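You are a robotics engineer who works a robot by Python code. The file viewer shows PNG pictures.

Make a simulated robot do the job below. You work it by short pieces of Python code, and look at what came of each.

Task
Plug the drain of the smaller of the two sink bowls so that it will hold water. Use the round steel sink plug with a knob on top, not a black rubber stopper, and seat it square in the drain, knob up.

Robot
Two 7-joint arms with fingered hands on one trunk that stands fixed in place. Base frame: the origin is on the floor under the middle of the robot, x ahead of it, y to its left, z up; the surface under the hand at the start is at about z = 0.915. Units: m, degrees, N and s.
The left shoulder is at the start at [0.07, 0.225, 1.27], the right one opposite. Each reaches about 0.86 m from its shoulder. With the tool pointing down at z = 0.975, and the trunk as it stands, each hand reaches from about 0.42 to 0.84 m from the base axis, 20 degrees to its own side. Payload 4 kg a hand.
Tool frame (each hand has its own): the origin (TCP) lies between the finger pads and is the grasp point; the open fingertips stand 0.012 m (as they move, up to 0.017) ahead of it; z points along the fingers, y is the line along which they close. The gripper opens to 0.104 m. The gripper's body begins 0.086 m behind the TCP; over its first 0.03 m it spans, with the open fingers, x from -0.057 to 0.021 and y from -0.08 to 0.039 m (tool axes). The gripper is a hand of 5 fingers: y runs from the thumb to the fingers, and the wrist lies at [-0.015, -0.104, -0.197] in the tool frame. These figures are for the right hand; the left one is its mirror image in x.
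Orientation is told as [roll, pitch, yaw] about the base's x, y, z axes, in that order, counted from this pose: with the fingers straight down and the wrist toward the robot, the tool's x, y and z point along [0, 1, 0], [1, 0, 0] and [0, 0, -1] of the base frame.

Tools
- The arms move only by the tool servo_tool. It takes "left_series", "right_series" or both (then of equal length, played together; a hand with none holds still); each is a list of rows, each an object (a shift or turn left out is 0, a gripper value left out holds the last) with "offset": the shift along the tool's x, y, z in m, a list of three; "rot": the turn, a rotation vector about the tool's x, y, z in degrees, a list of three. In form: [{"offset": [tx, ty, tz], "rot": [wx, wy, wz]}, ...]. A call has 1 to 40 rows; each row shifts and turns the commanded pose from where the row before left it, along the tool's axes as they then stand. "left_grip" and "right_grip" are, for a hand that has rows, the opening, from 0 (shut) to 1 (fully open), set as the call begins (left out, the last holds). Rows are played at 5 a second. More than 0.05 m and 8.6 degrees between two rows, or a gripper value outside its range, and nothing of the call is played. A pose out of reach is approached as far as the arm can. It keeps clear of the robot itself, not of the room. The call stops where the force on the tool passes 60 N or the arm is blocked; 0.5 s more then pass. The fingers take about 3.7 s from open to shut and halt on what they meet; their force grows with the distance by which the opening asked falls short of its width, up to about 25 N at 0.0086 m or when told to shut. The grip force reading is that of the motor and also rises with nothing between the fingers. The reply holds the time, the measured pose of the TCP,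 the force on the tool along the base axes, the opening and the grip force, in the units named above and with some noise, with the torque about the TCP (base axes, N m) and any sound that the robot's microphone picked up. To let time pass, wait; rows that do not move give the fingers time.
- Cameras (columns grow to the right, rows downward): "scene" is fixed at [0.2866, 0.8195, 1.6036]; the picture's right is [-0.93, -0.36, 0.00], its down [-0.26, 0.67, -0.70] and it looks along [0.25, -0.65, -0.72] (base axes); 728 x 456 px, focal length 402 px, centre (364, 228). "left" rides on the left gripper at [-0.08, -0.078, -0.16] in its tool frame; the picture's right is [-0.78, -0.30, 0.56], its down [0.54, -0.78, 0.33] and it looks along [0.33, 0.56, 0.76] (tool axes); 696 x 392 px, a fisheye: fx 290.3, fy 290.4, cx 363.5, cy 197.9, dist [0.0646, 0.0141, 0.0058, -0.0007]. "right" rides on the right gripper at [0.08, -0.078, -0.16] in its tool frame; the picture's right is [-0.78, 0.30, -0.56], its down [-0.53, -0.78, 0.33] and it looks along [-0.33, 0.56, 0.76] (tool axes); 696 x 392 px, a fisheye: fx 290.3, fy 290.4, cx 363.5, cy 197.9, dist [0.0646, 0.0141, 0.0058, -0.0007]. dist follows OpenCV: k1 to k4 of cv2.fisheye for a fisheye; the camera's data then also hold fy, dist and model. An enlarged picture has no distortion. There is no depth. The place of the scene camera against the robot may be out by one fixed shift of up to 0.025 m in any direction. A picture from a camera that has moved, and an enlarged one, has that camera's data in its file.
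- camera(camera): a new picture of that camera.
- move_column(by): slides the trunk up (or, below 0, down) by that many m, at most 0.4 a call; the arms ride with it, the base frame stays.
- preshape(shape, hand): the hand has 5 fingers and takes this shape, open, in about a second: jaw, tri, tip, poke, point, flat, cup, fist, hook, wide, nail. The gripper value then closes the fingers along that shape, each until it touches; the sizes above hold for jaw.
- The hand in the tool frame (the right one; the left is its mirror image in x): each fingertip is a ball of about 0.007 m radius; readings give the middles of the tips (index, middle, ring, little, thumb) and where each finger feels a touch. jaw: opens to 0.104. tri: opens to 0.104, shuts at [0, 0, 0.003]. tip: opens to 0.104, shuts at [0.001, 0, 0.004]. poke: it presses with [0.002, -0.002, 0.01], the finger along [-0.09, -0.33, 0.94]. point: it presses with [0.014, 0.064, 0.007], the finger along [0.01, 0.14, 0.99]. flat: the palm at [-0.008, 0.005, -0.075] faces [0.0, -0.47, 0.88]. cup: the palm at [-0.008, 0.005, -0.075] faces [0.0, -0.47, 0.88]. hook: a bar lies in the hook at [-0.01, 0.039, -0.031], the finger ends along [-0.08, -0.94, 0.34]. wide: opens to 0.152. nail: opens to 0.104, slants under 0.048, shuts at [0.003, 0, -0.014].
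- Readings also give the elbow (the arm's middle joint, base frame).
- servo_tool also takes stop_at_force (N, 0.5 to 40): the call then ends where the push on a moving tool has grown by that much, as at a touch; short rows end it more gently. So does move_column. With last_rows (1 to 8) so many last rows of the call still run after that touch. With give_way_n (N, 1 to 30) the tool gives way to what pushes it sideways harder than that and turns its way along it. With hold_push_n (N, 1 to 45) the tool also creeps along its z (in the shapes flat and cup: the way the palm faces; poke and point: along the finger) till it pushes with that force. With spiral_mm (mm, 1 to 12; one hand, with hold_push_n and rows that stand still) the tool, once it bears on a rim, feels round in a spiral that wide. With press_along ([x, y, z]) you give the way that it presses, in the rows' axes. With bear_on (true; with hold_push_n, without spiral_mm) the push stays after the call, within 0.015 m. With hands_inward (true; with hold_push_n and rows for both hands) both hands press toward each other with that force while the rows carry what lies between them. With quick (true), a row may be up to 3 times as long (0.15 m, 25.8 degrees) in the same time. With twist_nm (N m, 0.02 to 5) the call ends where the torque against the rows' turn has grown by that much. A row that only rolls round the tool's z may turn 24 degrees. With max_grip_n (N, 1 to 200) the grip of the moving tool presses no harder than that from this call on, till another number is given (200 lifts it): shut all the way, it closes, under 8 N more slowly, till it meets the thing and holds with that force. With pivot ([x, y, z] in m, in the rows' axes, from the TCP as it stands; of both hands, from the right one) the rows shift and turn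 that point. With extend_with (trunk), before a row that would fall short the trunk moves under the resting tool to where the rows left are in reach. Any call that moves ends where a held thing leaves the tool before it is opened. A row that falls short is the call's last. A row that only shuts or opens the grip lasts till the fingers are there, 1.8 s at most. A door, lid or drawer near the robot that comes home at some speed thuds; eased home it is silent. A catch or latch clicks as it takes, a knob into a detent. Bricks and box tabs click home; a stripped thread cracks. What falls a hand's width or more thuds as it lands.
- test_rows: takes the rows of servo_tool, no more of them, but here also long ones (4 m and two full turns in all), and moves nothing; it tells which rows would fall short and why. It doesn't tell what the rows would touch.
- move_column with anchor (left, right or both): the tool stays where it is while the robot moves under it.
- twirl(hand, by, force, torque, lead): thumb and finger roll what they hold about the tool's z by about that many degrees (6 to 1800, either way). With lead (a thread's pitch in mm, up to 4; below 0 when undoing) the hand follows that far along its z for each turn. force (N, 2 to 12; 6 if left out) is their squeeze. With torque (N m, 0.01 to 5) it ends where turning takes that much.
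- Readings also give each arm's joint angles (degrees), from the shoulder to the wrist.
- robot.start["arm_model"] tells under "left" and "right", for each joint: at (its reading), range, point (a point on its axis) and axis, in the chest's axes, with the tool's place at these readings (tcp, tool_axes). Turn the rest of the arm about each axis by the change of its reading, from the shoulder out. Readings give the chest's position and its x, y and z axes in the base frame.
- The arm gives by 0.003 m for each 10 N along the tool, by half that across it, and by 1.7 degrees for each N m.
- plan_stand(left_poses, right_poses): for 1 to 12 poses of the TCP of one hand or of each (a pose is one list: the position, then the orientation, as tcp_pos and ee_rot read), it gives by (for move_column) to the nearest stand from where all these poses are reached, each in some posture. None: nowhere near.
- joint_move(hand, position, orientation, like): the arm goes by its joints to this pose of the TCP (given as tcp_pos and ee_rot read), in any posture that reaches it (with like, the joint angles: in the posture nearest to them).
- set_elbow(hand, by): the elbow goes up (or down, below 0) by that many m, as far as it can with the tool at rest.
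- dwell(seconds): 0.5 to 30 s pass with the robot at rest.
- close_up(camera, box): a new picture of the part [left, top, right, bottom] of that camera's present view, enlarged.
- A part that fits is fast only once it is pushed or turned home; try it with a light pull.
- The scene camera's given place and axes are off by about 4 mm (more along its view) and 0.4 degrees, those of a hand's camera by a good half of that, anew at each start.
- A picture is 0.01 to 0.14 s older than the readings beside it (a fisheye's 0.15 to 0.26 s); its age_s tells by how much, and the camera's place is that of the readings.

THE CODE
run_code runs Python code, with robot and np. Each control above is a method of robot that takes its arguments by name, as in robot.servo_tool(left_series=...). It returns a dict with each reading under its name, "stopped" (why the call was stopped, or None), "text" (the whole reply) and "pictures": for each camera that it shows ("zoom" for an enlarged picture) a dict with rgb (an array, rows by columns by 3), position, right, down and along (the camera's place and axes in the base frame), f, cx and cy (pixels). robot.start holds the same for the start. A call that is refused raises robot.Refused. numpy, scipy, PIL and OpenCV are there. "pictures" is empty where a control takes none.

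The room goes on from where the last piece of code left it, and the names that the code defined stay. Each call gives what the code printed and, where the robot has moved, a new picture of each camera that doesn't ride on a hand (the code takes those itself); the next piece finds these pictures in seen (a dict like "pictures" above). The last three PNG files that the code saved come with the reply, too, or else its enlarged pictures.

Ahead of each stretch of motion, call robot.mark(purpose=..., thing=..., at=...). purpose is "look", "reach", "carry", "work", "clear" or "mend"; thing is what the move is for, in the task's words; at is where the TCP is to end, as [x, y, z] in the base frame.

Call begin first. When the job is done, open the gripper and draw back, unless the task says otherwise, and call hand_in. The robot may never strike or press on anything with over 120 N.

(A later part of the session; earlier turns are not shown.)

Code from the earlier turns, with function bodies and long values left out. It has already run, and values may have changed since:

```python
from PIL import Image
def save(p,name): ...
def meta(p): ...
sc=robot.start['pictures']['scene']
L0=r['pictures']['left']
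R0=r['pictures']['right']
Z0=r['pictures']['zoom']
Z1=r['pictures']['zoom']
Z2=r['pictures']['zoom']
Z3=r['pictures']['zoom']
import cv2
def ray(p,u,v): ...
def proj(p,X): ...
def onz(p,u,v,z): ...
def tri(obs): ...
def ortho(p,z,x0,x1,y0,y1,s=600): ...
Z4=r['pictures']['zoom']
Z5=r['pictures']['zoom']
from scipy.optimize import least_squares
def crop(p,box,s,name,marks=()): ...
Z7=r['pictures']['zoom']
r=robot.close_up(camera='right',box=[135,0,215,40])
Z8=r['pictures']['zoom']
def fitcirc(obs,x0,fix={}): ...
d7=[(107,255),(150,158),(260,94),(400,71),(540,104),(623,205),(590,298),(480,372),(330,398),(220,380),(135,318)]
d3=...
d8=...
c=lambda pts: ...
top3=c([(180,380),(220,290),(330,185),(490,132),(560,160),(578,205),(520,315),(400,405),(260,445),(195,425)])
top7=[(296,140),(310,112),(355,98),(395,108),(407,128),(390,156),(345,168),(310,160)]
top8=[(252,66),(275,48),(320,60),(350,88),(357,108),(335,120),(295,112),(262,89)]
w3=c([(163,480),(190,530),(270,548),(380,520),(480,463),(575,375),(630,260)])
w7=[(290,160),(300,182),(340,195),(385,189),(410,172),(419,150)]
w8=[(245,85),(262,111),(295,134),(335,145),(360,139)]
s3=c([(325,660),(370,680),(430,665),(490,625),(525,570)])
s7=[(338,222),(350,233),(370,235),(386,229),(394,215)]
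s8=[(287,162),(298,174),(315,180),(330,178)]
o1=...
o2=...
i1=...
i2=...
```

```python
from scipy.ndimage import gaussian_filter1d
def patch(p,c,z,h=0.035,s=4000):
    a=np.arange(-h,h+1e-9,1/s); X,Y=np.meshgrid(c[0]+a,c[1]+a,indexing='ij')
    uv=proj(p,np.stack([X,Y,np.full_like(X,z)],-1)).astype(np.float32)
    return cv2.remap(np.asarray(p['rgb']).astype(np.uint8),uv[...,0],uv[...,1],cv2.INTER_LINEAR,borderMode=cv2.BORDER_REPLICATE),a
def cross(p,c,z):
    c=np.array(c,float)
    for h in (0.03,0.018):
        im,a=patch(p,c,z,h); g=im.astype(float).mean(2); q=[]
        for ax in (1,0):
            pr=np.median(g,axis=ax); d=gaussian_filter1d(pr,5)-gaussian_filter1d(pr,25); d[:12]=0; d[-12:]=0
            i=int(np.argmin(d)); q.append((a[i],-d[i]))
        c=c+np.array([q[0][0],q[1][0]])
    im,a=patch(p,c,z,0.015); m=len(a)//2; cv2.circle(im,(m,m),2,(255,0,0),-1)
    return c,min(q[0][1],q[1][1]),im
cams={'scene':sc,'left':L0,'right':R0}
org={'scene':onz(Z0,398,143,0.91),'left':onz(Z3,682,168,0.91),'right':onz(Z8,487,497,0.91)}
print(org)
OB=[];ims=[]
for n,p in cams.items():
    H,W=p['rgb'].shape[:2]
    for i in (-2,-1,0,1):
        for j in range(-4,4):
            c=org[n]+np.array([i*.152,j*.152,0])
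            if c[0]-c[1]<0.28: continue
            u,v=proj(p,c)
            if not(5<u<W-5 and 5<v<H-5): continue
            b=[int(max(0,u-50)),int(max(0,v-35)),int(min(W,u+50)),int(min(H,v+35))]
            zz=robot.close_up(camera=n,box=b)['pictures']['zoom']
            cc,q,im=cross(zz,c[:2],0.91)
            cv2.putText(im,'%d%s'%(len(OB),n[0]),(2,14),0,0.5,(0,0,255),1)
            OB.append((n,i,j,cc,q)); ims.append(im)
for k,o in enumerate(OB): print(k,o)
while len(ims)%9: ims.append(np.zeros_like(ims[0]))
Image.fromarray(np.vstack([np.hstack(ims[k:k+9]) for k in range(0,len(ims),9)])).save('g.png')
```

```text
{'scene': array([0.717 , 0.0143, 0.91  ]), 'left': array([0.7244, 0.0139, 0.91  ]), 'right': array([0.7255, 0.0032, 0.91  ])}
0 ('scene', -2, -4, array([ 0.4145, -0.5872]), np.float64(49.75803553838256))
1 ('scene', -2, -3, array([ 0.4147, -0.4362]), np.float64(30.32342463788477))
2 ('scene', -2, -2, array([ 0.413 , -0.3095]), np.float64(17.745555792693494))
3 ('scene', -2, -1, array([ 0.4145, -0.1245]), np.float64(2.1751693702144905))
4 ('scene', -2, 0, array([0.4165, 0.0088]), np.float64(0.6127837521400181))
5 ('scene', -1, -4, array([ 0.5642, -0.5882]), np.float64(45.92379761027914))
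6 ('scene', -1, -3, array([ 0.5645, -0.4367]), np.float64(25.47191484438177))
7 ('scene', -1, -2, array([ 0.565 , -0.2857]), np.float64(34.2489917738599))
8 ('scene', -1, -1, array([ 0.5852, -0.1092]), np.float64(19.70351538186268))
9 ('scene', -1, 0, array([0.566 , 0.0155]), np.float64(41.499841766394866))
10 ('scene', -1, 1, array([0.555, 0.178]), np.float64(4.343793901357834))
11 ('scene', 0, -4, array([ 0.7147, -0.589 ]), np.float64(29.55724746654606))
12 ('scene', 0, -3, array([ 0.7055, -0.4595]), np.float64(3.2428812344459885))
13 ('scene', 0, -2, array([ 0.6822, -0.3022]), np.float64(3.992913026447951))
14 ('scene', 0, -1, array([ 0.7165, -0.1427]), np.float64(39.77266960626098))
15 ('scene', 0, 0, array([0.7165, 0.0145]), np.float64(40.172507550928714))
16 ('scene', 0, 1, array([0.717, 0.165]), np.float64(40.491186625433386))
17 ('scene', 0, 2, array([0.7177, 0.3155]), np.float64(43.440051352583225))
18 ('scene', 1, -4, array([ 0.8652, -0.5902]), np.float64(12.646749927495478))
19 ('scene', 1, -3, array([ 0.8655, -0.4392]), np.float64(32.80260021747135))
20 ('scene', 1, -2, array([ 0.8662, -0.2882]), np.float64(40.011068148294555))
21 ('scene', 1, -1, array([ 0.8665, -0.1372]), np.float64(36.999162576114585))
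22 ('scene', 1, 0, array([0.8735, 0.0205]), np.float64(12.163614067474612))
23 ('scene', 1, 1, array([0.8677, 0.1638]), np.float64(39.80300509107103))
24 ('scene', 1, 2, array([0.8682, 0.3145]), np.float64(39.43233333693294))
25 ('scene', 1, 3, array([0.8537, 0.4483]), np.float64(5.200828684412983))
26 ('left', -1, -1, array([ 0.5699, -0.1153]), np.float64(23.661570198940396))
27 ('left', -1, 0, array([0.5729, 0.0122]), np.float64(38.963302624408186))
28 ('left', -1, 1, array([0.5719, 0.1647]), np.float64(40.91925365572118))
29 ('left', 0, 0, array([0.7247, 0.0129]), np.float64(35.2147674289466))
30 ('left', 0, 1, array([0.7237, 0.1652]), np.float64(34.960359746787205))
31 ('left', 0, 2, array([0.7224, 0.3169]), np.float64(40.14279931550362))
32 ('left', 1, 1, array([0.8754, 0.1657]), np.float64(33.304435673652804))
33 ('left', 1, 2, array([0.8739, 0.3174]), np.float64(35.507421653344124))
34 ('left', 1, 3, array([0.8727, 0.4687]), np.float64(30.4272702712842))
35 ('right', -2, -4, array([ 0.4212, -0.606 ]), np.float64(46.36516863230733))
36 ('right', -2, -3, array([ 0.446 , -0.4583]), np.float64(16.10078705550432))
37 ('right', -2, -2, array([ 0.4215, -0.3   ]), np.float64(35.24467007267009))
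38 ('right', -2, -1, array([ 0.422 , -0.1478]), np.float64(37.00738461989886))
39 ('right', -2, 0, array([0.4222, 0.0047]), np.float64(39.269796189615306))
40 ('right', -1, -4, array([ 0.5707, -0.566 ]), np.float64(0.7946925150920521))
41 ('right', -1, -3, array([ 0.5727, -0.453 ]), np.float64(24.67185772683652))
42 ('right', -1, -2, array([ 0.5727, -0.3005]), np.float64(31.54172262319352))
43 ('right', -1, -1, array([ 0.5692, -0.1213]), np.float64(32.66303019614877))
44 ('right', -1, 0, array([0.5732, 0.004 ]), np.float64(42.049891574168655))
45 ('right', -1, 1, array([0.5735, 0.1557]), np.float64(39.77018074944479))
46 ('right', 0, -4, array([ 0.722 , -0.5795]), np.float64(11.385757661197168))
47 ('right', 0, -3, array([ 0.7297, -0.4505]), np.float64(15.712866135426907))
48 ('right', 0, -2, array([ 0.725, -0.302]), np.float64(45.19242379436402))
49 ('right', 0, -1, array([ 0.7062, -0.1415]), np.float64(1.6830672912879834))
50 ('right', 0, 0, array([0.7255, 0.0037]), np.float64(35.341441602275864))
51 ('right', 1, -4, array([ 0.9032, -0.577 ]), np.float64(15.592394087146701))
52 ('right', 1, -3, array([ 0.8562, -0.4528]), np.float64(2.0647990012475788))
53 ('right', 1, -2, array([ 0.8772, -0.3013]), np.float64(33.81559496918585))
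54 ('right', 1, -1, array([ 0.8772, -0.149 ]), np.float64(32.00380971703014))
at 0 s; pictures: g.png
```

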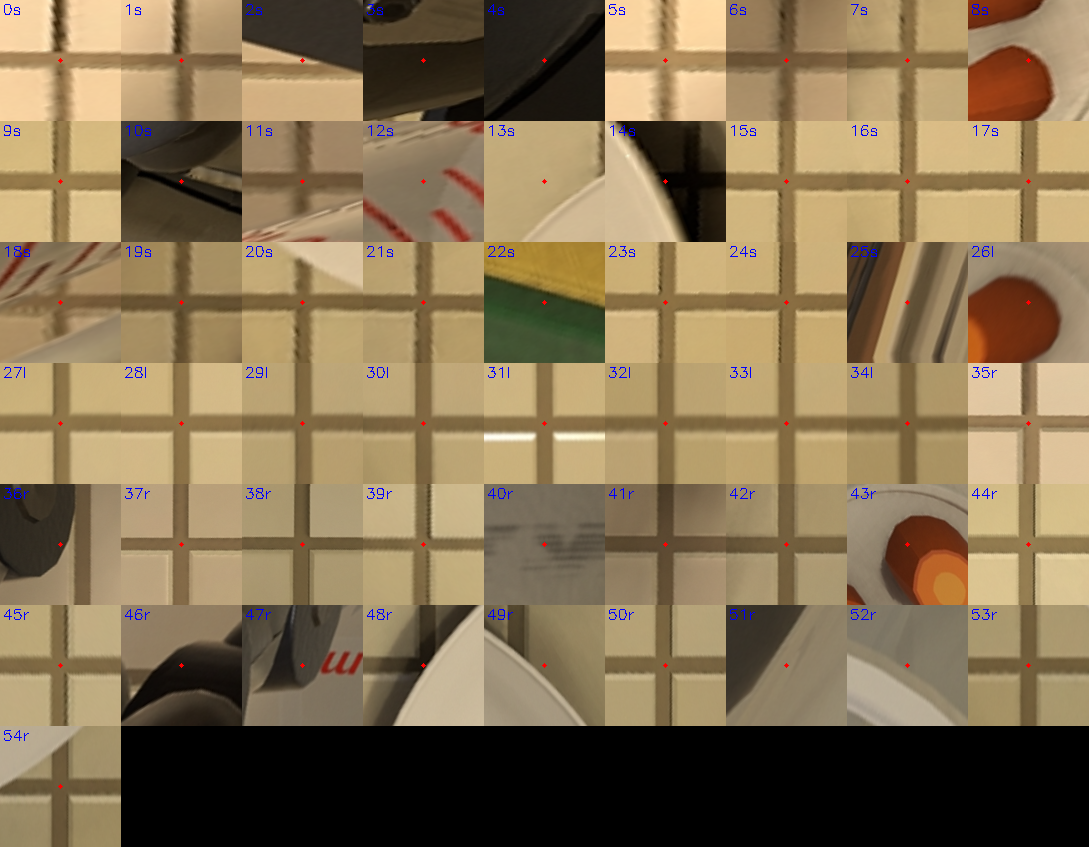

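```python
from scipy.spatial.transform import Rotation as Rot
good=[0,1,5,6,7,9,11,15,16,17,19,20,21,23,24,27,28,29,30,31,32,33,34,35,37,38,39,41,42,44,45,50,53,54]
def orthon(p):
    M=np.array([p['right'],p['down'],p['along']],float); U,S,Vt=np.linalg.svd(M); return U@Vt
def corr(p,c):
    # c: shift (3) and rotation (3), both in camera axes
    M=orthon(p); q=dict(p); q['position']=np.array(p['position'])+M.T@c[:3]
    N=(M.T@Rot.from_rotvec(c[3:]).as_matrix()).T
    q['right'],q['down'],q['along']=N; return q
PX=[(OB[k][0],OB[k][1],OB[k][2],proj(cams[OB[k][0]],[*OB[k][3],0.91])) for k in good]
idx={'scene':0,'left':1,'right':2}
extra=[[('scene',Z1,350,258),('left',Z2,332,343)],[('scene',Z7,352,133),('left',Z3,305.5,207.3),('right',Z8,304,84.5)]]
def res(q):
    C={n:q[6*i:6*i+6] for n,i in idx.items()}; x0,y0,z0,s,a=q[18:23]; out=[]
    P={n:corr(cams[n],C[n]) for n in cams}
    for n,i,j,uv in PX:
        X=onz(P[n],*uv,z0); G=np.array([x0+s*(i*np.cos(a)-j*np.sin(a)),y0+s*(i*np.sin(a)+j*np.cos(a))])
        out+=list((X[:2]-G)/0.0004)
    for k,e in enumerate(extra):
        X=q[23+3*k:26+3*k]
        for n,p,u,v in e:
            o,d=ray(corr(p,C[n]),u,v); out+=list(np.cross(X-o,d)/0.0005)
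    out+=list(C['scene'][:3]/0.013)+list(C['scene'][3:]/np.radians(.4))
    for n in('left','right'): out+=list(C[n][:3]/np.array([.002,.002,.003]))+list(C[n][3:]/np.radians(.3))
    return out
q0=np.r_[np.zeros(18),.725,.01,.91,.152,0,.518,.543,.72,.77,.09,.95]
S=least_squares(res,q0,x_scale=0.01); q=S.x; cov=np.linalg.inv(S.jac.T@S.jac)
print(q[:18].reshape(3,6),q[18:],np.sqrt(np.diag(cov))[18:],np.std(S.fun),np.array(S.fun[-18:]))
CC={n:q[6*i:6*i+6] for n,i in idx.items()}
cs=lambda p:corr(p,CC['scene']); cl=lambda p:corr(p,CC['left']); cr=lambda p:corr(p,CC['right'])
print('disc',fitcirc([(cs(Z7),d7),(cl(Z3),d3),(cr(Z8),d8)],[.758,.1,.93,.05]))
print('top',fitcirc([(cs(Z7),top7),(cl(Z3),top3),(cr(Z8),top8)],[.77,.09,.95,.01]))
print('wide',fitcirc([(cs(Z7),w7),(cl(Z3),w3),(cr(Z8),w8)],[.775,.09,.94,.012]))
print('stem',fitcirc([(cs(Z7),s7),(cl(Z3),s3),(cr(Z8),s8)],[.775,.09,.925,.006],{'r':.006}))
print('drain outer',fitcirc([(cs(Z1),o1),(cl(Z2),o2)],[.518,.543,.73,.055]))
print('drain inner',fitcirc([(cs(Z1),i1),(cl(Z2),i2)],[.518,.543,.73,.045]))
print('spout collar',tri([(cs(Z5),362,98),(cl(L0),70,217)]),tri([(cs(Z5),415,205),(cl(L0),160,239)]))
```

```text
[[-0.0028 -0.0035 -0.0169 -0.0026 -0.0034 -0.0041]
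 [ 0.     -0.0013 -0.0007  0.0009 -0.0024  0.0038]
 [-0.0012  0.0006  0.0002  0.004  -0.0012 -0.0001]] [0.7294 0.0088 0.9056 0.1538 0.0008 0.5236 0.5482 0.7094 0.7758 0.0907
 0.9466] [0.0029 0.0018 0.0031 0.0008 0.0029 0.0026 0.0032 0.0042 0.0031 0.0019
 0.003 ] 0.6159665934239735 [-0.2127 -0.2682 -1.3026 -0.3671 -0.4799 -0.5808  0.0143 -0.6368 -0.2215
  0.1719 -0.4643  0.7303 -0.6124  0.319   0.082   0.7676 -0.2361 -0.0164]
disc (array([0.7759, 0.0907, 0.9218, 0.0525]), 0.0007484381704560644)
top (array([0.776 , 0.0908, 0.9466, 0.0114]), 0.0005713142580324065)
wide (array([0.7758, 0.0909, 0.9411, 0.0129]), 0.00030381642148078744)
stem (array([0.7752, 0.091 , 0.9255, 0.006 ]), 0.0004208468808052816)
drain outer (array([0.5238, 0.5477, 0.7235, 0.0582]), 0.0004714884272104381)
drain inner (array([0.5239, 0.5479, 0.7236, 0.0475]), 0.0003787035593533384)
spout collar (array([0.5498, 0.6576, 1.2865]), [0.0017, 0.0017]) (array([0.5541, 0.6558, 1.1732]), [0.0001, 0.0001])
at 0 s; pictures: none, as the robot has not moved
```

```python
print('sponge',onz(cl(Z3),125,237,.906),onz(cl(Z3),392,62,.906))
R0m=np.array([[0,1,0],[1,0,0],[0,0,-1.]]).T
def Rof(rpy): return Rot.from_euler('xyz',rpy,degrees=True).as_matrix()@R0m
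def pose(r): return np.array(r['left_tcp_pos'],float),Rof(r['left_ee_rot'])
def rows_from(p0,Ra,poses):
    rows=[];p=np.array(p0);R=Ra
    for pp,RR in poses:
        rows.append({'offset':[float(v) for v in R.T@(pp-p)],'rot':[float(v) for v in Rot.from_matrix(R.T@RR).as_rotvec(degrees=True)]}); p,R=pp,RR
    return rows
from math import comb
def bez(p0,Ra,ctrl,rpy,n,ease=True):
    P=np.array([p0]+list(ctrl),float); m=len(P)-1; t=np.linspace(0,1,500)
    B=sum(comb(m,k)*(t**k*(1-t)**(m-k))[:,None]*P[k] for k in range(m+1))
    s=np.r_[0,np.cumsum(np.linalg.norm(np.diff(B,axis=0),axis=1))]; s/=max(s[-1],1e-12)
    rv=Rot.from_matrix(Ra.T@Rof(rpy)).as_rotvec(); out=[]
    for k in range(1,n+1):
        u=k/n
        if ease: u=0.25*u+0.75*(3*u*u-2*u**3)
        out.append((np.array([np.interp(u,s,B[:,i]) for i in range(3)]),Ra@Rot.from_rotvec(rv*u).as_matrix()))
    return out
def show(r):
    print('\n'.join(l for l in r['text'].split('\n') if not l.startswith('right_') and not l.startswith('chest axes'))); print('stopped',r['stopped'])
p0,Ra=pose(robot.start)
T=[(np.array([.775,.089,.985]),Rof([0,0,-10])),(np.array([.775,.089,.936]),Rof([0,0,-10])),(np.array([.76,.11,1.0]),Rof([0,0,-10])),(np.array([.53,.46,.98]),Rof([0,0,35])),(np.array([.524,.548,.8]),Rof([0,0,40])),(np.array([.524,.548,.735]),Rof([0,0,40]))]
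print(robot.test_rows(left_series=rows_from(p0,Ra,T))['text'])
print(robot.plan_stand(left_poses=[[.778,.089,.932,0,0,-10],[.524,.548,.735,0,0,40]])['text'])
```

```text
sponge [0.8842 0.1004 0.906 ] [0.858  0.0134 0.906 ]
every row is in reach
left fingertips at the last pose, as now bent (base frame): [[0.573, 0.58, 0.733], [0.562, 0.594, 0.732], [0.552, 0.607, 0.736], [0.54, 0.617, 0.755], [0.479, 0.509, 0.734]]
by: None
at 0 s; pictures: scene
```

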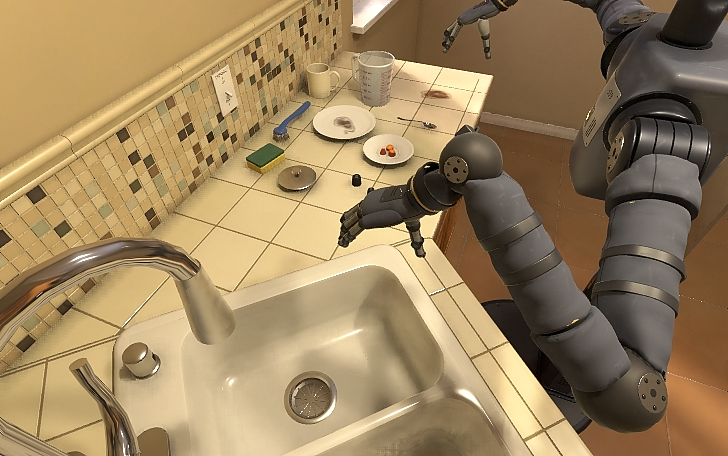

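```python
for yaw in (-10,0,10):
    for x in (.776,.782,.79,.80):
        T=[(np.array([x,.089,.985]),Rof([0,0,yaw])),(np.array([x,.089,.932]),Rof([0,0,yaw]))]
        print(yaw,x,robot.test_rows(left_series=rows_from(p0,Ra,T))['text'].split('left fingertips')[0].strip(), '|',robot.plan_stand(left_poses=[[x,.089,.932,0,0,yaw]])['text'])
for yaw in (0,20,40):
    print(yaw,robot.plan_stand(left_poses=[[.524,.548,.735,0,0,yaw]])['text'])
```

```text
-10 0.776 every row is in reach | by: None
-10 0.782 every row is in reach | by: None
-10 0.79 every row is in reach | by: None
-10 0.8 left hand would fall short: row 2 (row 2: the arm is stretched; short by 0.052 m and 0.0 degrees; the last pose is in reach with the trunk moved by -0.1 m; with extend_with the robot looks for a place from which the rows are in reach) | by: None
0 0.776 every row is in reach | by: None
0 0.782 every row is in reach | by: None
0 0.79 every row is in reach | by: None
0 0.8 left hand would fall short: row 2 (row 2: the arm is stretched; short by 0.043 m and 0.0 degrees; the last pose is in reach with the trunk moved by -0.1 m; with extend_with the robot looks for a place from which the rows are in reach) | by: None
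10 0.776 every row is in reach | by: None
10 0.782 every row is in reach | by: None
10 0.79 left hand would fall short: row 2 (row 2: the arm is stretched; short by 0.008 m and 0.0 degrees; the last pose is in reach with the trunk moved by -0.05 m; with extend_with the robot looks for a place from which the rows are in reach) | by: None
10 0.8 left hand would fall short: row 1, 2 (row 1: the arm is stretched; short by 0.005 m and 0.0 degrees; the last pose is in reach with the trunk moved by -0.1 m; with extend_with the robot looks for a place from which the rows are in reach) | by: None
0 by: -0.2
20 by: -0.2
40 by: -0.1
at 0 s; pictures: scene
```

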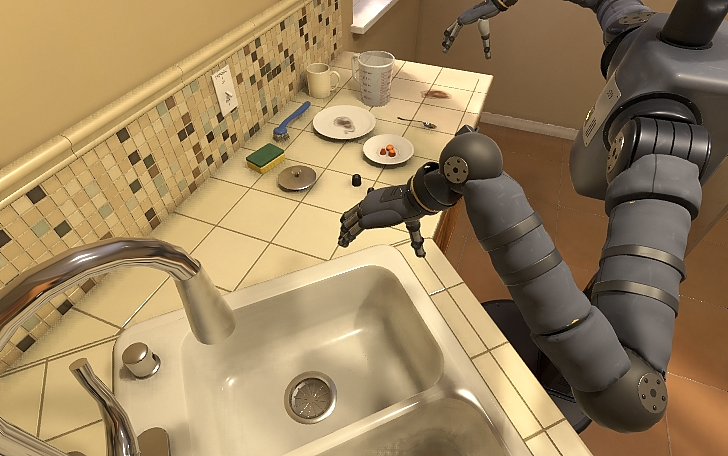

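```python
robot.mark(purpose='reach',thing='steel sink plug',at=[0.775,0.089,0.938])
r=robot.preshape(shape='tri',hand='left')
p0,Ra=pose(r)
path=bez(p0,Ra,[[.62,.20,1.12],[.775,.089,1.08],[.775,.089,.985]],[0,0,-5],16)
rows=rows_from(p0,Ra,path)
print(max(np.linalg.norm(x['offset']) for x in rows)); t=robot.test_rows(left_series=rows)['text']; print(t)
if t.startswith('every row'):
    r=robot.servo_tool(left_series=rows,left_grip=0.46); show(r); cmd=path[-1]
    r=robot.camera(camera='left'); L1=r['pictures']['left']; save(L1,'l1.png')
    u,v=proj(cl(L1),[.776,.091,.945]); 
    Y1=robot.close_up(camera='left',box=[int(u-85),int(v-85),int(u+85),int(v+85)])['pictures']['zoom']; save(Y1,'y1.png'); print(meta(Y1))
    Y2=robot.close_up(camera='scene',box=[240,120,360,196])['pictures']['zoom']; save(Y2,'y2.png')
```

```text
0.04504429300747329
every row is in reach
left fingertips at the last pose, as now bent (base frame): [[0.831, 0.075, 0.983], [0.834, 0.091, 0.982], [0.769, 0.113, 1.036], [0.768, 0.124, 1.042], [0.716, 0.093, 0.984]]
time_s: 4.7
left_tcp_pos: [0.774, 0.0883, 0.9843]
left_ee_rot: [-0.1, 0.2, -4.9]
left_wrist_force: [-0.5, 0.7, 1.0]
left_wrist_torque: [-0.02, -0.01, 0.0]
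left_opening: 0.0476
left_finger_force: 0.1
left_shape: tri
left_fingertips: [[-0.0089, 0.0305, 0.0049], [0.0077, 0.0308, 0.004], [0.0253, -0.0074, -0.0556], [0.036, -0.0087, -0.0619], [-0.0001, -0.0323, 0.0028]]
left_joint angles: [69.2, 2.9, -47.8, 37.8, 31.9, -60.9, 22.6]
left_elbow: [0.3822, 0.2241, 1.1653]
left joints allow a turn about the tool's z of: [30.0, -30.0]
trunk travel left (down, up): [-0.765, 0.175]
chest position: [0.0006, 0.0001, 1.2702]
stopped None
{'position': array([0.6901, 0.0148, 1.1438]), 'right': array([-0.362 , -0.7501, -0.5533]), 'down': array([-0.729 ,  0.5978, -0.3334]), 'along': array([ 0.5809,  0.2827, -0.7633]), 'f': 1067.0, 'cx': 226.3, 'cy': 80.0, 'age_s': 0.198}
at 5 s; pictures: scene, l1.png, y1.png, y2.png
```

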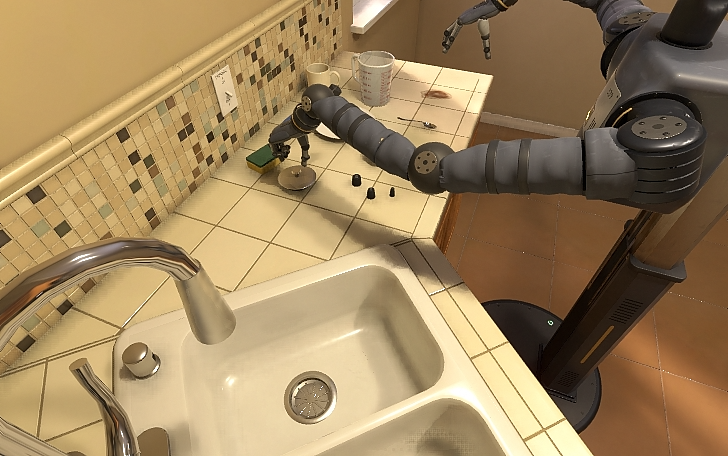

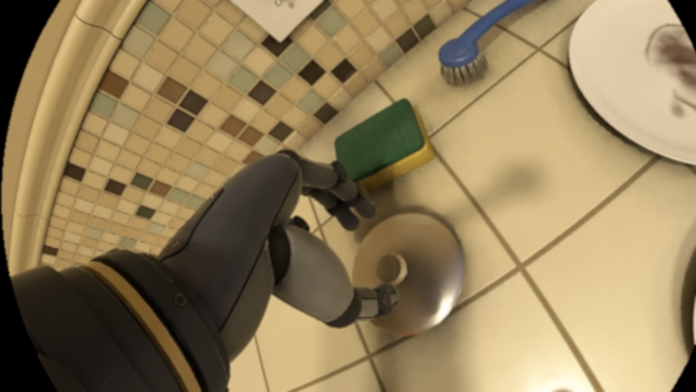

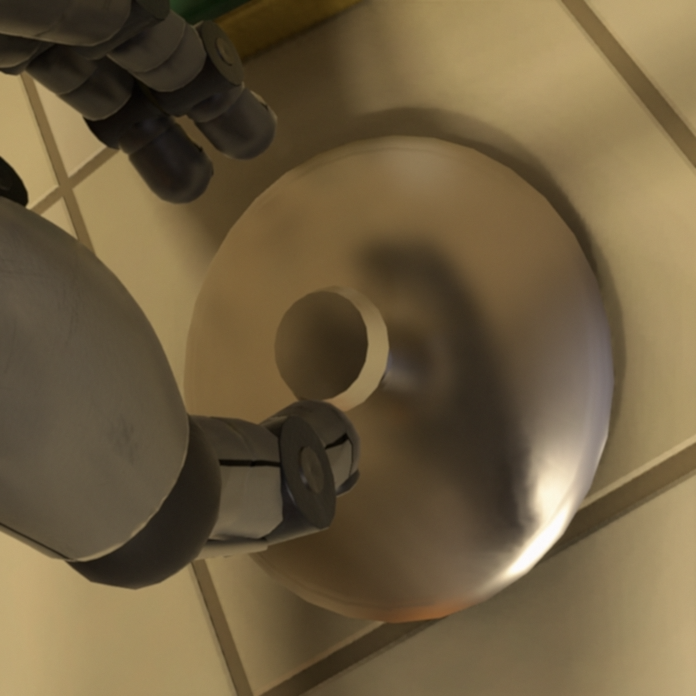

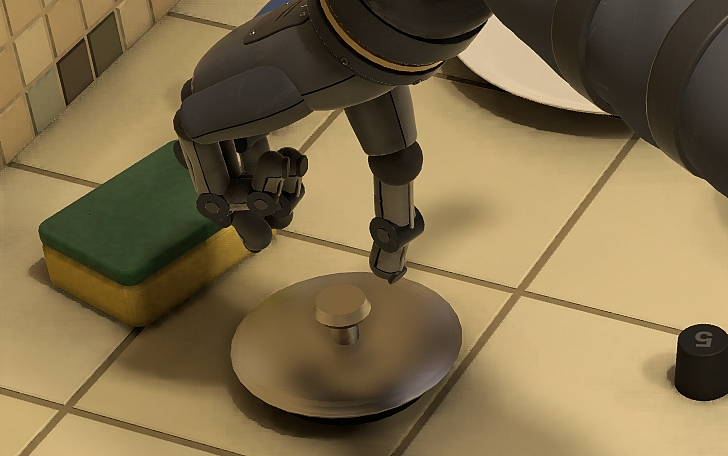

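```python
dY=[(185,370),(200,295),(235,225),(300,163),(400,135),(500,163),(570,230),(605,320),(611,400),(585,500),(530,572),(470,606),(400,622),(330,611),(275,580)]
tY=[(275,348),(286,312),(322,291),(355,308),(368,343),(357,380),(325,400),(290,388)]
wY=[(355,290),(378,311),(389,346),(380,384),(360,405)]
print('disc',fitcirc([(cl(Y1),dY),(cl(Z3),d3)],[.776,.09,.92,.05]),fitcirc([(cl(Y1),dY),(cs(Z7),d7),(cl(Z3),d3),(cr(Z8),d8)],[.776,.09,.92,.05]))
print('top',fitcirc([(cl(Y1),tY),(cl(Z3),top3)],[.776,.09,.946,.01]),fitcirc([(cl(Y1),tY),(cs(Z7),top7),(cl(Z3),top3),(cr(Z8),top8)],[.776,.09,.946,.01]))
print('wide',fitcirc([(cl(Y1),wY),(cs(Z7),w7),(cl(Z3),w3),(cr(Z8),w8)],[.775,.09,.94,.012]))
pp,RR=pose(r); tips=np.array(r['left_fingertips'])@RR.T+pp; print(pp,tips)
print(proj(cl(Y1),tips),proj(cs(Y2),tips))
print('thumb',tri([(cl(Y1),323,438),(cs(Y2),386,263)]),'middle',tri([(cl(Y1),181,171),(cs(Y2),256,237)]))
```

```text
disc (array([0.7712, 0.0937, 0.9263, 0.0518]), 0.0004365627507686718) (array([0.7739, 0.092 , 0.9231, 0.0524]), 0.001677654894352861)
top (array([0.7709, 0.0936, 0.9507, 0.0109]), 0.0001923360754166882) (array([0.7741, 0.0921, 0.9479, 0.0114]), 0.0015368543188656475)
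wide (array([0.7742, 0.092 , 0.9418, 0.0125]), 0.0013794768011501405)
Traceback (most recent call last):
  File "code13", line 8, in <module>
    pp,RR=pose(r); tips=np.array(r['left_fingertips'])@RR.T+pp; print(pp,tips)
          ~~~~^^^
  File "code10", line 5, in pose
    def pose(r): return np.array(r['left_tcp_pos'],float),Rof(r['left_ee_rot'])
                                 ~^^^^^^^^^^^^^^^^
KeyError: 'left_tcp_pos'
at 5 s; pictures: none, as the robot has not moved
```

```python
pp=np.array([0.774, 0.0883, 0.9843]); RR=Rof([-0.1,0.2,-4.9])
ft=np.array([[-0.0089, 0.0305, 0.0049], [0.0077, 0.0308, 0.004], [-0.0001, -0.0323, 0.0028]]); tips=ft@RR.T+pp; print(tips)
print(proj(cl(Y1),tips),proj(cs(Y2),tips))
print('thumb',tri([(cl(Y1),323,438),(cs(Y2),386,263)]),'middle',tri([(cl(Y1),181,171),(cs(Y2),256,237)]))
print(meta(L1))
def crosses(n,p,ijs):
    out=[];ims=[]; H,W=p['rgb'].shape[:2]
    for i,j in ijs:
        c=np.array([.724+i*.152,.013+j*.152,.91]); u,v=proj(p,c)
        if not(5<u<W-5 and 5<v<H-5): continue
        b=[int(max(0,u-60)),int(max(0,v-60)),int(min(W,u+60)),int(min(H,v+60))]
        zz=robot.close_up(camera=n,box=b)['pictures']['zoom']
        cc,q_,im=cross(zz,c[:2],0.91); cv2.putText(im,'%d'%len(out),(2,14),0,0.5,(0,0,255),1)
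        out.append((zz,i,j,proj(zz,[*cc,.91]))); ims.append(im); print(len(out)-1,i,j,cc,q_,zz['position'])
    Image.fromarray(np.hstack(ims)).save('g.png'); return out
X1=crosses('left',L1,[(0,0),(0,1),(1,1),(1,0),(1,-1),(0,-1),(1,2)])
```

```text
[[0.8036 0.0768 0.9793]
 [0.8053 0.0933 0.9802]
 [0.7418 0.091  0.9816]]
[[246.264  134.0226]
 [178.9613 174.4258]
 [314.4991 463.8335]] [[291.1282 208.5544]
 [269.0886 226.6447]
 [399.4818 253.1133]]
thumb (array([0.748 , 0.0913, 0.9743]), [0.001, 0.001]) middle (array([0.8108, 0.0958, 0.9742]), [0.0008, 0.0008])
{'position': array([0.6901, 0.0148, 1.1438]), 'right': array([-0.362 , -0.7501, -0.5533]), 'down': array([-0.729 ,  0.5978, -0.3334]), 'along': array([ 0.5809,  0.2827, -0.7633]), 'f': 290.3, 'cx': 363.5, 'cy': 197.9, 'fy': 290.4, 'dist': array([ 0.0646,  0.0141,  0.0058, -0.0007]), 'model': 'fisheye', 'age_s': 0.198}
0 0 0 [0.7245 0.0133] 33.12194091030901 [0.6901 0.0148 1.1438]
1 0 1 [0.7238 0.164 ] 18.840928751144233 [0.6901 0.0148 1.1438]
2 1 1 [0.8745 0.1645] 33.02566190576782 [0.6901 0.0148 1.1438]
3 1 0 [0.8752 0.0163] 9.8945428182696 [0.6901 0.0148 1.1438]
4 1 -1 [ 0.8768 -0.1377] 32.72170293069851 [0.6901 0.0148 1.1438]
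5 0 -1 [ 0.7095 -0.1287] 1.6148533544587451 [0.6901 0.0148 1.1438]
6 1 2 [0.9008 0.3475] 0.3531102144260707 [0.6901 0.0148 1.1438]
at 5 s; pictures: g.png
```

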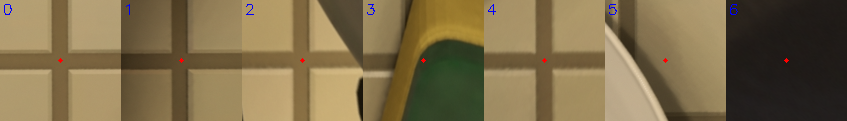

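```python
GR=[(n,cams[n],i,j,uv,{'scene':None,'left':0,'right':1}[n]) for n,i,j,uv in PX]+[('left',X1[k][0],X1[k][1],X1[k][2],X1[k][3],2) for k in (0,1,2,4)]
def cen(p,pts,z):
    v,_=fitcirc([(p,pts)],[*onz(p,*np.mean(pts,0),z)[:2],z,.02],{'z':z}); return proj(p,v[:3])
PT=[[('scene',Z1,(350,258),None),('left',Z2,(332,343),0)],
    [('scene',Z7,cen(Z7,top7,.95),None),('left',Z3,cen(Z3,top3,.95),0),('right',Z8,cen(Z8,top8,.95),1),('left',Y1,cen(Y1,tY,.95),2)],
    [('scene',Z7,cen(Z7,d7,.926),None),('left',Z3,cen(Z3,d3,.926),0),('right',Z8,cen(Z8,d8,.926),1),('left',Y1,cen(Y1,dY,.926),2)],
    [('scene',Z1,cen(Z1,i1,.73),None),('left',Z2,cen(Z2,i2,.73),0)]]
KN=[('scene',Y2,(386,263),None,tips[2]),('scene',Y2,(256,237),None,tips[1]),('left',Y1,(181,171),None,tips[1]),('left',Y1,(244,128),None,tips[0])]
def solve(NV):
    def cam(n,p,v,q):
        c=corr(p,q[6*idx[n]:6*idx[n]+6])
        return c if v is None else corr(c,q[23+3*len(PT)+6*v:29+3*len(PT)+6*v])
    def res(q):
        x0,y0,z0,s,a=q[18:23]; out=[]
        for n,p,i,j,uv,v in GR:
            X=onz(cam(n,p,v,q),*uv,z0); G=np.array([x0+s*(i*np.cos(a)-j*np.sin(a)),y0+s*(i*np.sin(a)+j*np.cos(a))]); out+=list((X[:2]-G)/0.0004)
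        for k,e in enumerate(PT):
            for n,p,uv,v in e:
                o,d=ray(cam(n,p,v,q),*uv); out+=list(np.cross(q[23+3*k:26+3*k]-o,d)/0.0005)
        for n,p,uv,v,X in KN:
            o,d=ray(cam(n,p,v,q),*uv); out+=list(np.cross(X-o,d)/0.0013)
        out+=list(q[0:3]/0.013)+list(q[3:6]/np.radians(.4))
        for b in(6,12): out+=list(q[b:b+3]/np.array([.002,.002,.003]))+list(q[b+3:b+6]/np.radians(.3))
        out+=list((q[23+3*len(PT):].reshape(-1,6)/np.r_[[.0005]*3,[np.radians(.07)]*3]).ravel())
        return out
    q0=np.r_[np.zeros(18),.725,.01,.91,.152,0,np.concatenate([tri([(p,*uv) for n,p,uv,v in e])[0] for e in PT]),np.zeros(6*NV)]
    S=least_squares(res,q0,x_scale=0.01); q=S.x; sd=np.sqrt(np.diag(np.linalg.inv(S.jac.T@S.jac)))
    print(q[:18].reshape(3,6),q[18:23],sd[18:23],q[23:23+3*len(PT)].reshape(-1,3),sd[23:23+3*len(PT)].reshape(-1,3),np.std(S.fun),sep='\n')
    for n,i in idx.items(): CC[n]=q[6*i:6*i+6]
    return q
q=solve(3)
print('disc',fitcirc([(cl(Y1),dY),(cs(Z7),d7),(cl(Z3),d3),(cr(Z8),d8)],[.776,.09,.92,.05]))
print('wide',fitcirc([(cl(Y1),wY),(cs(Z7),w7),(cl(Z3),w3),(cr(Z8),w8)],[.772,.093,.945,.012]))
print('stem',fitcirc([(cs(Z7),s7),(cl(Z3),s3),(cr(Z8),s8)],[.772,.093,.93,.006],{'r':.006}))
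print('drain inner',fitcirc([(cs(Z1),i1),(cl(Z2),i2)],[.518,.543,.73,.045]))
```

```text
[[ 0.0036 -0.0084 -0.0117 -0.0026 -0.0047 -0.0055]
 [ 0.0006 -0.0016 -0.006  -0.0002 -0.0025  0.0027]
 [-0.0028 -0.0008 -0.0045  0.0051 -0.0022 -0.0014]]
[0.7224 0.0105 0.9137 0.152  0.0028]
[0.0009 0.0008 0.0011 0.0003 0.0018]
[[0.5178 0.5431 0.7201]
 [0.7681 0.0916 0.9543]
 [0.7681 0.0916 0.9298]
 [0.5181 0.5429 0.7343]]
[[0.0013 0.0012 0.0018]
 [0.0009 0.0008 0.0011]
 [0.0009 0.0008 0.0011]
 [0.0013 0.0012 0.0018]]
0.5613280615894066
disc (array([0.7682, 0.0915, 0.9296, 0.0519]), 0.0006658842065581366)
wide (array([0.7681, 0.0916, 0.9487, 0.0128]), 0.00031109889375381813)
stem (array([0.7677, 0.0916, 0.9332, 0.006 ]), 0.0004181064043242502)
drain inner (array([0.5181, 0.5429, 0.7342, 0.0469]), 0.00037209565688829465)
at 5 s; pictures: none, as the robot has not moved
```

```python
robot.mark(purpose='reach',thing='steel sink plug',at=[0.768,0.092,0.949])
p0=np.array([0.7743,0.0885,0.9845]); Ra=cmd[1]
path=bez(p0,Ra,[[.768,.092,.97],[.768,.092,.9492]],[0,0,-5],5)
r=robot.servo_tool(left_series=rows_from(p0,Ra,path),left_grip=0.38); show(r); cmd=path[-1]
Y3=robot.close_up(camera='scene',box=[256,140,336,190])['pictures']['zoom']; save(Y3,'y3.png')
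if np.linalg.norm(np.array(r['left_tcp_pos'])-cmd[0])<0.002 and not r['stopped']:
    r=robot.servo_tool(left_series=[{}],left_grip=0,max_grip_n=15); show(r)
rl=r
Y4=robot.close_up(camera='left',box=[285,145,465,325])['pictures']['zoom']; save(Y4,'y4.png')
Y5=robot.close_up(camera='scene',box=[256,140,336,196])['pictures']['zoom']; save(Y5,'y5.png')
```

```text
time_s: 6.2
left_tcp_pos: [0.7688, 0.0898, 0.9511]
left_ee_rot: [-0.1, 0.1, -4.9]
left_wrist_force: [-0.2, -1.3, -0.2]
left_wrist_torque: [0.01, 0.0, 0.0]
left_opening: 0.0383
left_finger_force: 0.0
left_shape: tri
left_fingertips: [[-0.0082, 0.0263, 0.004], [0.0086, 0.0257, 0.0039], [0.0253, -0.0074, -0.0556], [0.0373, -0.008, -0.0625], [0.0017, -0.0284, 0.0032]]
left_joint angles: [66.0, 3.4, -48.1, 37.9, 30.7, -57.8, 23.0]
left_elbow: [0.3764, 0.2302, 1.1487]
left joints allow a turn about the tool's z of: [30.0, -30.0]
trunk travel left (down, up): [-0.765, 0.175]
chest position: [0.0006, -0.0001, 1.2702]
stopped None
at 6 s; pictures: scene, y3.png, y4.png, y5.png
```

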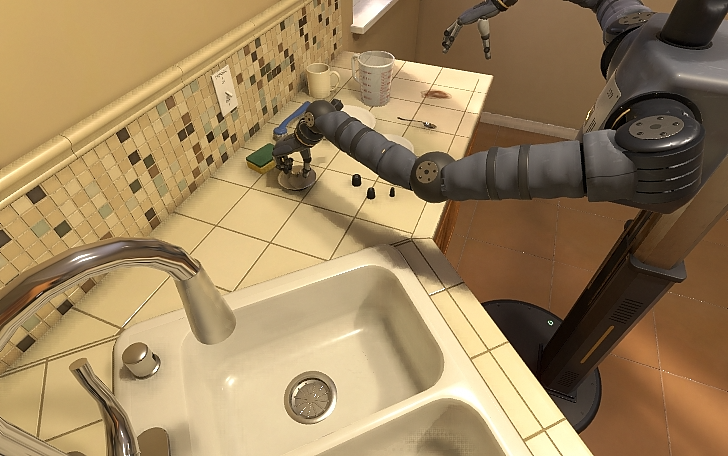

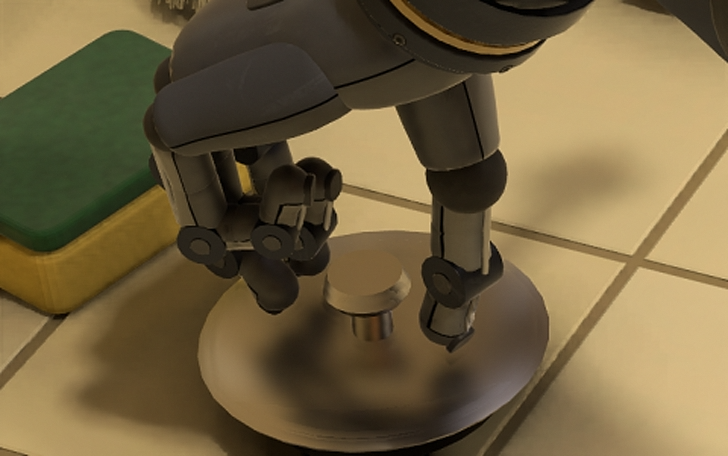

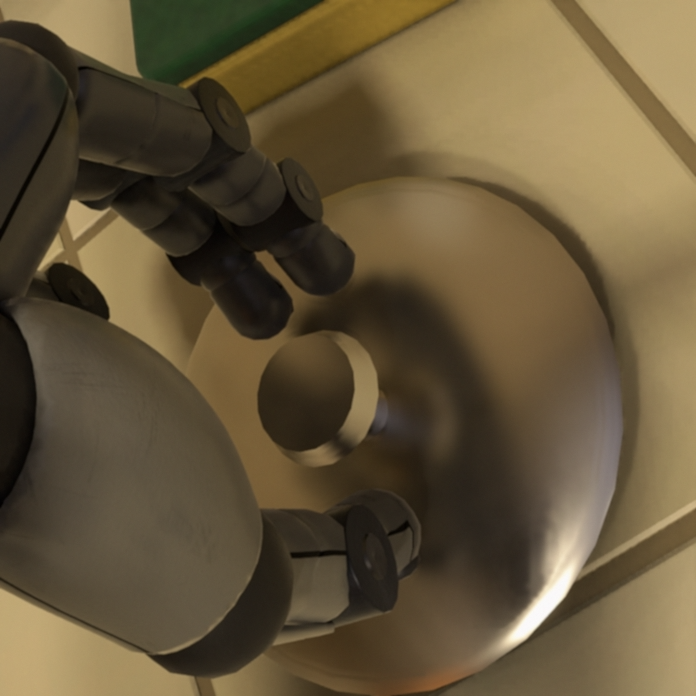

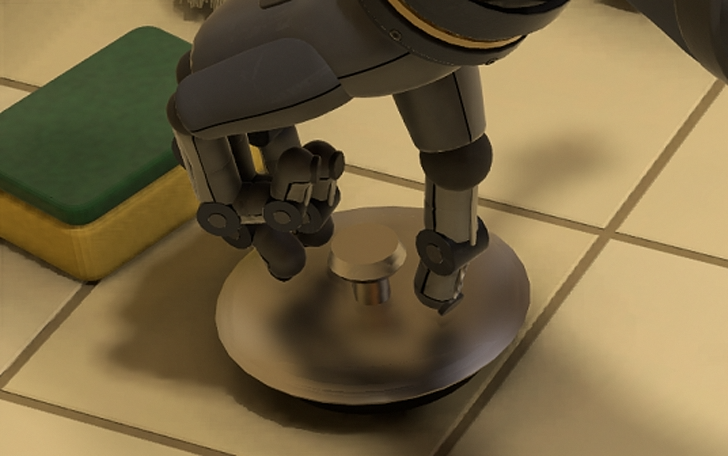

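```python
print(meta(Y4)); pp,RR=pose(rl)
t4=[(258,398),(272,355),(315,331),(345,350),(355,387),(345,424),(305,451),(270,436)]
v,e=fitcirc([(cl(Y4),t4)],[.768,.092,.9543,.011],{'z':.9543}); print(v,e,RR.T@(v[:3]-pp))
print('knob',tri([(cl(Y4),306,391),(cs(Y3),364,272)]))
print('middle',tri([(cl(Y4),260,306),(cs(Y3),276,288)]),'index',tri([(cl(Y4),321,262),(cs(Y3),308,254)]),'thumb',tri([(cl(Y4),382,528),(cs(Y3),444,322)]))
print(np.array(rl['left_fingertips'])@RR.T+pp)
```

```text
{'position': array([0.6841, 0.0167, 1.1107]), 'right': array([-0.362 , -0.7492, -0.5547]), 'down': array([-0.7281,  0.5987, -0.3336]), 'along': array([ 0.5821,  0.283 , -0.7622]), 'f': 1035.1, 'cx': 301.0, 'cy': 198.9, 'age_s': 0.192}
[0.7689 0.0904 0.9543 0.0112] 0.00015469874720068882 [ 0.0006  0.     -0.0032]
knob (array([0.7689, 0.0907, 0.9536]), [0.0002, 0.0002])
middle (array([0.7965, 0.0968, 0.9444]), [0.0005, 0.0005]) index (array([0.7953, 0.0796, 0.9451]), [0.0005, 0.0005]) thumb (array([0.7426, 0.0924, 0.9439]), [0.0001, 0.0001])
[[0.7943 0.0794 0.9471]
 [0.7951 0.0962 0.9471]
 [0.7637 0.1157 1.0067]
 [0.7641 0.1277 1.0135]
 [0.7406 0.0939 0.9479]]
at 6 s; pictures: none, as the robot has not moved
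```

```python
r=robot.servo_tool(left_series=[{}],left_grip=0,max_grip_n=15); show(r); rl=r
Y4b=robot.close_up(camera='left',box=[285,150,475,335])['pictures']['zoom']; save(Y4b,'y4.png'); print(meta(Y4b))
Y5=robot.close_up(camera='scene',box=[256,140,336,196])['pictures']['zoom']; save(Y5,'y5.png')
```

```text
time_s: 8.1
left_tcp_pos: [0.7676, 0.0908, 0.9498]
left_ee_rot: [-0.1, 0.1, -4.9]
left_wrist_force: [1.0, 0.9, 1.3]
left_mean force: [0.02, -0.05, 0.03]
left_wrist_torque: [0.01, 0.0, 0.02]
left_opening: 0.016
left_finger_force: 11.7
left_shape: tri
left_fingertips: [[-0.0091, 0.0116, 0.0027], [0.0078, 0.0097, 0.0033], [0.0243, -0.0073, -0.0596], [0.0361, -0.0078, -0.066], [0.0006, -0.0152, 0.0017]]
left_touch: [[-0.0061, 0.0117, 0.0006], [0.0073, 0.0093, 0.0], -, -, [-0.0012, -0.0122, -0.0012]]
left_joint angles: [65.9, 3.5, -48.1, 38.1, 30.7, -57.8, 23.1]
left_elbow: [0.3761, 0.2274, 1.1479]
left joints allow a turn about the tool's z of: [30.0, -30.0]
trunk travel left (down, up): [-0.765, 0.175]
chest position: [0.0007, -0.0, 1.2702]
stopped None
{'position': array([0.6842, 0.0185, 1.1079]), 'right': array([-0.3621, -0.7493, -0.5545]), 'down': array([-0.7283,  0.5987, -0.3333]), 'along': array([ 0.5817,  0.2831, -0.7625]), 'f': 967.0, 'cx': 283.7, 'cy': 178.3, 'age_s': 0.185}
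at 8 s; pictures: scene, y4.png, y5.png
```

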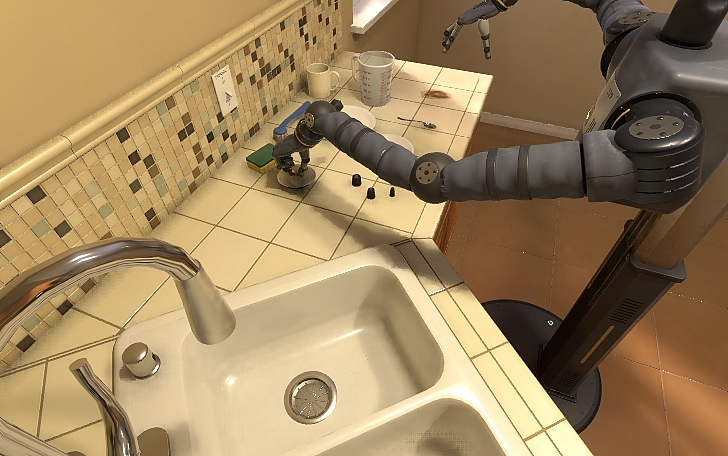

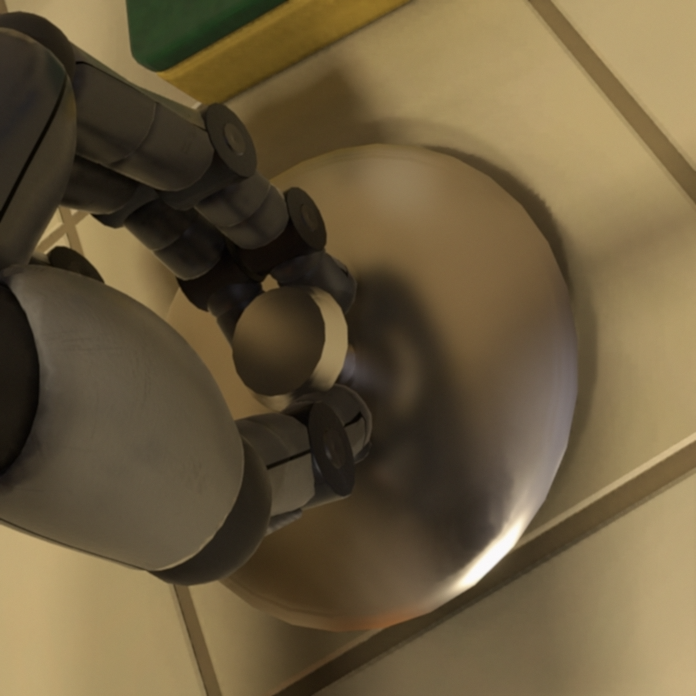

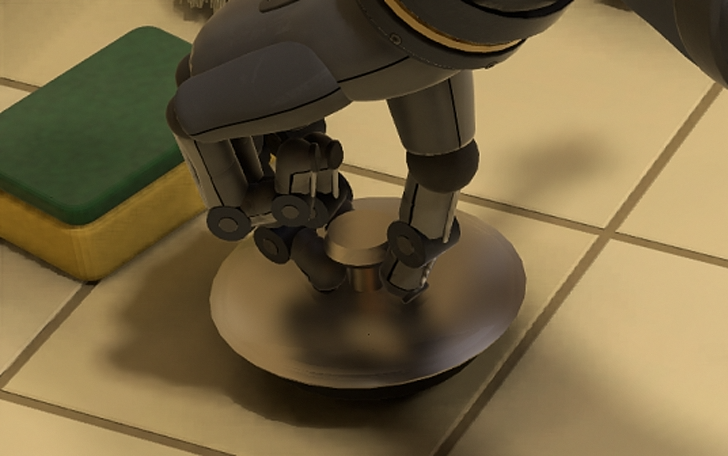

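```python
p0,Ra=cmd
path=bez(p0,Ra,[[.765,.095,1.07],[.62,.27,1.02],[.51,.50,1.08],[.518,.543,.98],[.518,.543,.83]],[0,0,35],24)
rows=rows_from(p0,Ra,path)
for P_,R_ in path: print(P_,'u=%.3f'%((P_[1]-P_[0])/2**.5),'wrist',P_+R_@[.015,-.104,-.197],'knuckle-spout %.3f'%np.linalg.norm(P_+R_@[.058,.04,-.129]-[.548,.65,1.175]))
print(max(np.linalg.norm(x['offset']) for x in rows)); print(robot.test_rows(left_series=rows))
```

```text
[0.7674 0.0927 0.9588] u=-0.477 wrist [0.6648 0.1157 1.1558] knuckle-spout 0.574
[0.7647 0.0959 0.9728] u=-0.473 wrist [0.6619 0.1174 1.1698] knuckle-spout 0.567
[0.7582 0.1041 0.9886] u=-0.463 wrist [0.655  0.1235 1.1856] knuckle-spout 0.554
[0.7473 0.1183 1.0028] u=-0.445 wrist [0.6436 0.1353 1.1998] knuckle-spout 0.534
[0.733  0.1377 1.014 ] u=-0.421 wrist [0.6289 0.1519 1.211 ] knuckle-spout 0.507
[0.7164 0.1609 1.0222] u=-0.393 wrist [0.6119 0.1719 1.2192] knuckle-spout 0.477
[0.6985 0.1871 1.0282] u=-0.362 wrist [0.5937 0.1946 1.2252] knuckle-spout 0.444
[0.6795 0.2157 1.0324] u=-0.328 wrist [0.5745 0.2195 1.2294] knuckle-spout 0.408
[0.66   0.2463 1.0351] u=-0.293 wrist [0.555  0.2462 1.2321] knuckle-spout 0.370
[0.6404 0.2784 1.0362] u=-0.256 wrist [0.5354 0.2742 1.2332] knuckle-spout 0.331
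[0.6208 0.3116 1.0358] u=-0.219 wrist [0.5161 0.3033 1.2328] knuckle-spout 0.291
[0.6017 0.3455 1.0337] u=-0.181 wrist [0.4974 0.3331 1.2307] knuckle-spout 0.251
[0.5834 0.3797 1.0294] u=-0.144 wrist [0.4797 0.3631 1.2264] knuckle-spout 0.211
[0.5664 0.4135 1.0223] u=-0.108 wrist [0.4633 0.3929 1.2193] knuckle-spout 0.174
[0.551  0.4462 1.0115] u=-0.074 wrist [0.4489 0.4215 1.2085] knuckle-spout 0.141
[0.5381 0.4762 0.9959] u=-0.044 wrist [0.4369 0.4478 1.1929] knuckle-spout 0.116
[0.5284 0.5016 0.9746] u=-0.019 wrist [0.4283 0.4696 1.1716] knuckle-spout 0.107
[0.5224 0.5201 0.9489] u=-0.002 wrist [0.4234 0.4849 1.1459] knuckle-spout 0.115
[0.5194 0.5317 0.9218] u=0.009 wrist [0.4216 0.4934 1.1188] knuckle-spout 0.135
[0.5183 0.538  0.896 ] u=0.014 wrist [0.4215 0.4971 1.093 ] knuckle-spout 0.158
[0.518  0.5411 0.8732] u=0.016 wrist [0.4222 0.498  1.0702] knuckle-spout 0.179
[0.518  0.5425 0.8543] u=0.017 wrist [0.423  0.4975 1.0513] knuckle-spout 0.197
[0.518  0.5429 0.8397] u=0.018 wrist [0.4237 0.4965 1.0367] knuckle-spout 0.212
[0.518 0.543 0.83 ] u=0.018 wrist [0.4242 0.4956 1.027 ] knuckle-spout 0.221
0.039000115326200145
{'stopped': None, 'text': 'every row is in reach\nleft fingertips at the last pose, as now bent (base frame): [[0.534, 0.542, 0.828], [0.523, 0.555, 0.828], [0.499, 0.559, 0.891], [0.492, 0.568, 0.897], [0.507, 0.534, 0.829]]', 'every row is in reach': '', 'left fingertips at the last pose, as now bent (base frame)': [[0.534, 0.542, 0.828], [0.523, 0.555, 0.828], [0.499, 0.559, 0.891], [0.492, 0.568, 0.897], [0.507, 0.534, 0.829]], 'pictures': {}}
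at 8 s; pictures: scene
```

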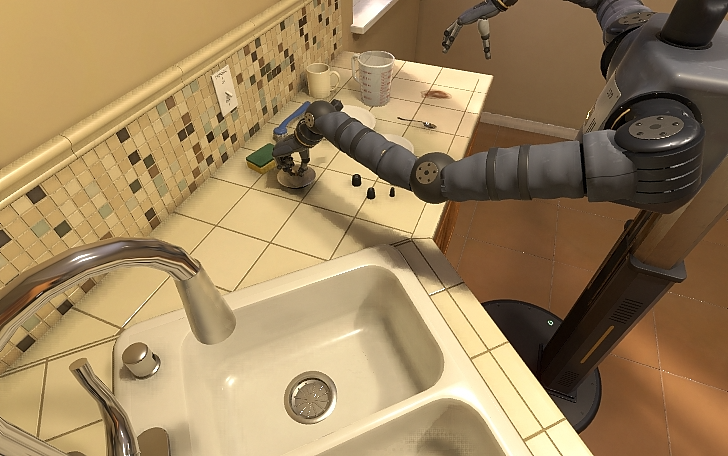

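```python
robot.mark(purpose='carry',thing='steel sink plug',at=[0.518,0.543,0.755])
r=robot.servo_tool(left_series=rows); show(r); rl=r; cmd=path[-1]
L2=robot.camera(camera='left')['pictures']['left']; save(L2,'l2.png')
Y6=robot.close_up(camera='left',box=[295,160,515,380])['pictures']['zoom']; save(Y6,'y6.png'); print(meta(Y6))
u,v=proj(cs(sc),[.518,.543,.785])
Y7=robot.close_up(camera='scene',box=[int(u-72),int(v-45),int(u+72),int(v+45)])['pictures']['zoom']; save(Y7,'y7.png')
```

```text
time_s: 9.8
left_tcp_pos: [0.7064, 0.1742, 1.0263]
left_ee_rot: [-0.1, 0.0, 3.1]
left_wrist_force: [-0.3, 0.2, 1.0]
left_wrist_torque: [-0.04, -0.01, 0.01]
left_opening: 0.0001
left_finger_force: 4.9
left_shape: tri
left_fingertips: [[-0.0095, 0.0049, 0.0041], [0.0095, 0.0036, 0.0038], [0.0252, -0.0072, -0.0561], [0.0356, -0.0086, -0.0613], [-0.0004, -0.0079, 0.0031]]
left_joint angles: [60.6, 22.3, -45.5, 74.2, 31.1, -79.5, 35.7]
left_elbow: [0.3467, 0.3378, 1.1299]
left joints allow a turn about the tool's z of: [80.0, -80.0]
trunk travel left (down, up): [-0.766, 0.174]
chest position: [-0.0003, -0.0002, 1.272]
stopped in row 7 (left hand): the held thing left the tool; the commanded pose is now the measured one
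stopped stopped in row 7 (left hand): the held thing left the tool; the commanded pose is now the measured one
{'position': array([0.6334, 0.089 , 1.1857]), 'right': array([-0.2536, -0.7928, -0.5543]), 'down': array([-0.8056,  0.4903, -0.3326]), 'along': array([ 0.5353,  0.3621, -0.7631]), 'f': 771.6, 'cx': 207.1, 'cy': 109.1, 'age_s': 0.199}
at 10 s; pictures: scene, l2.png, y6.png, y7.png
```

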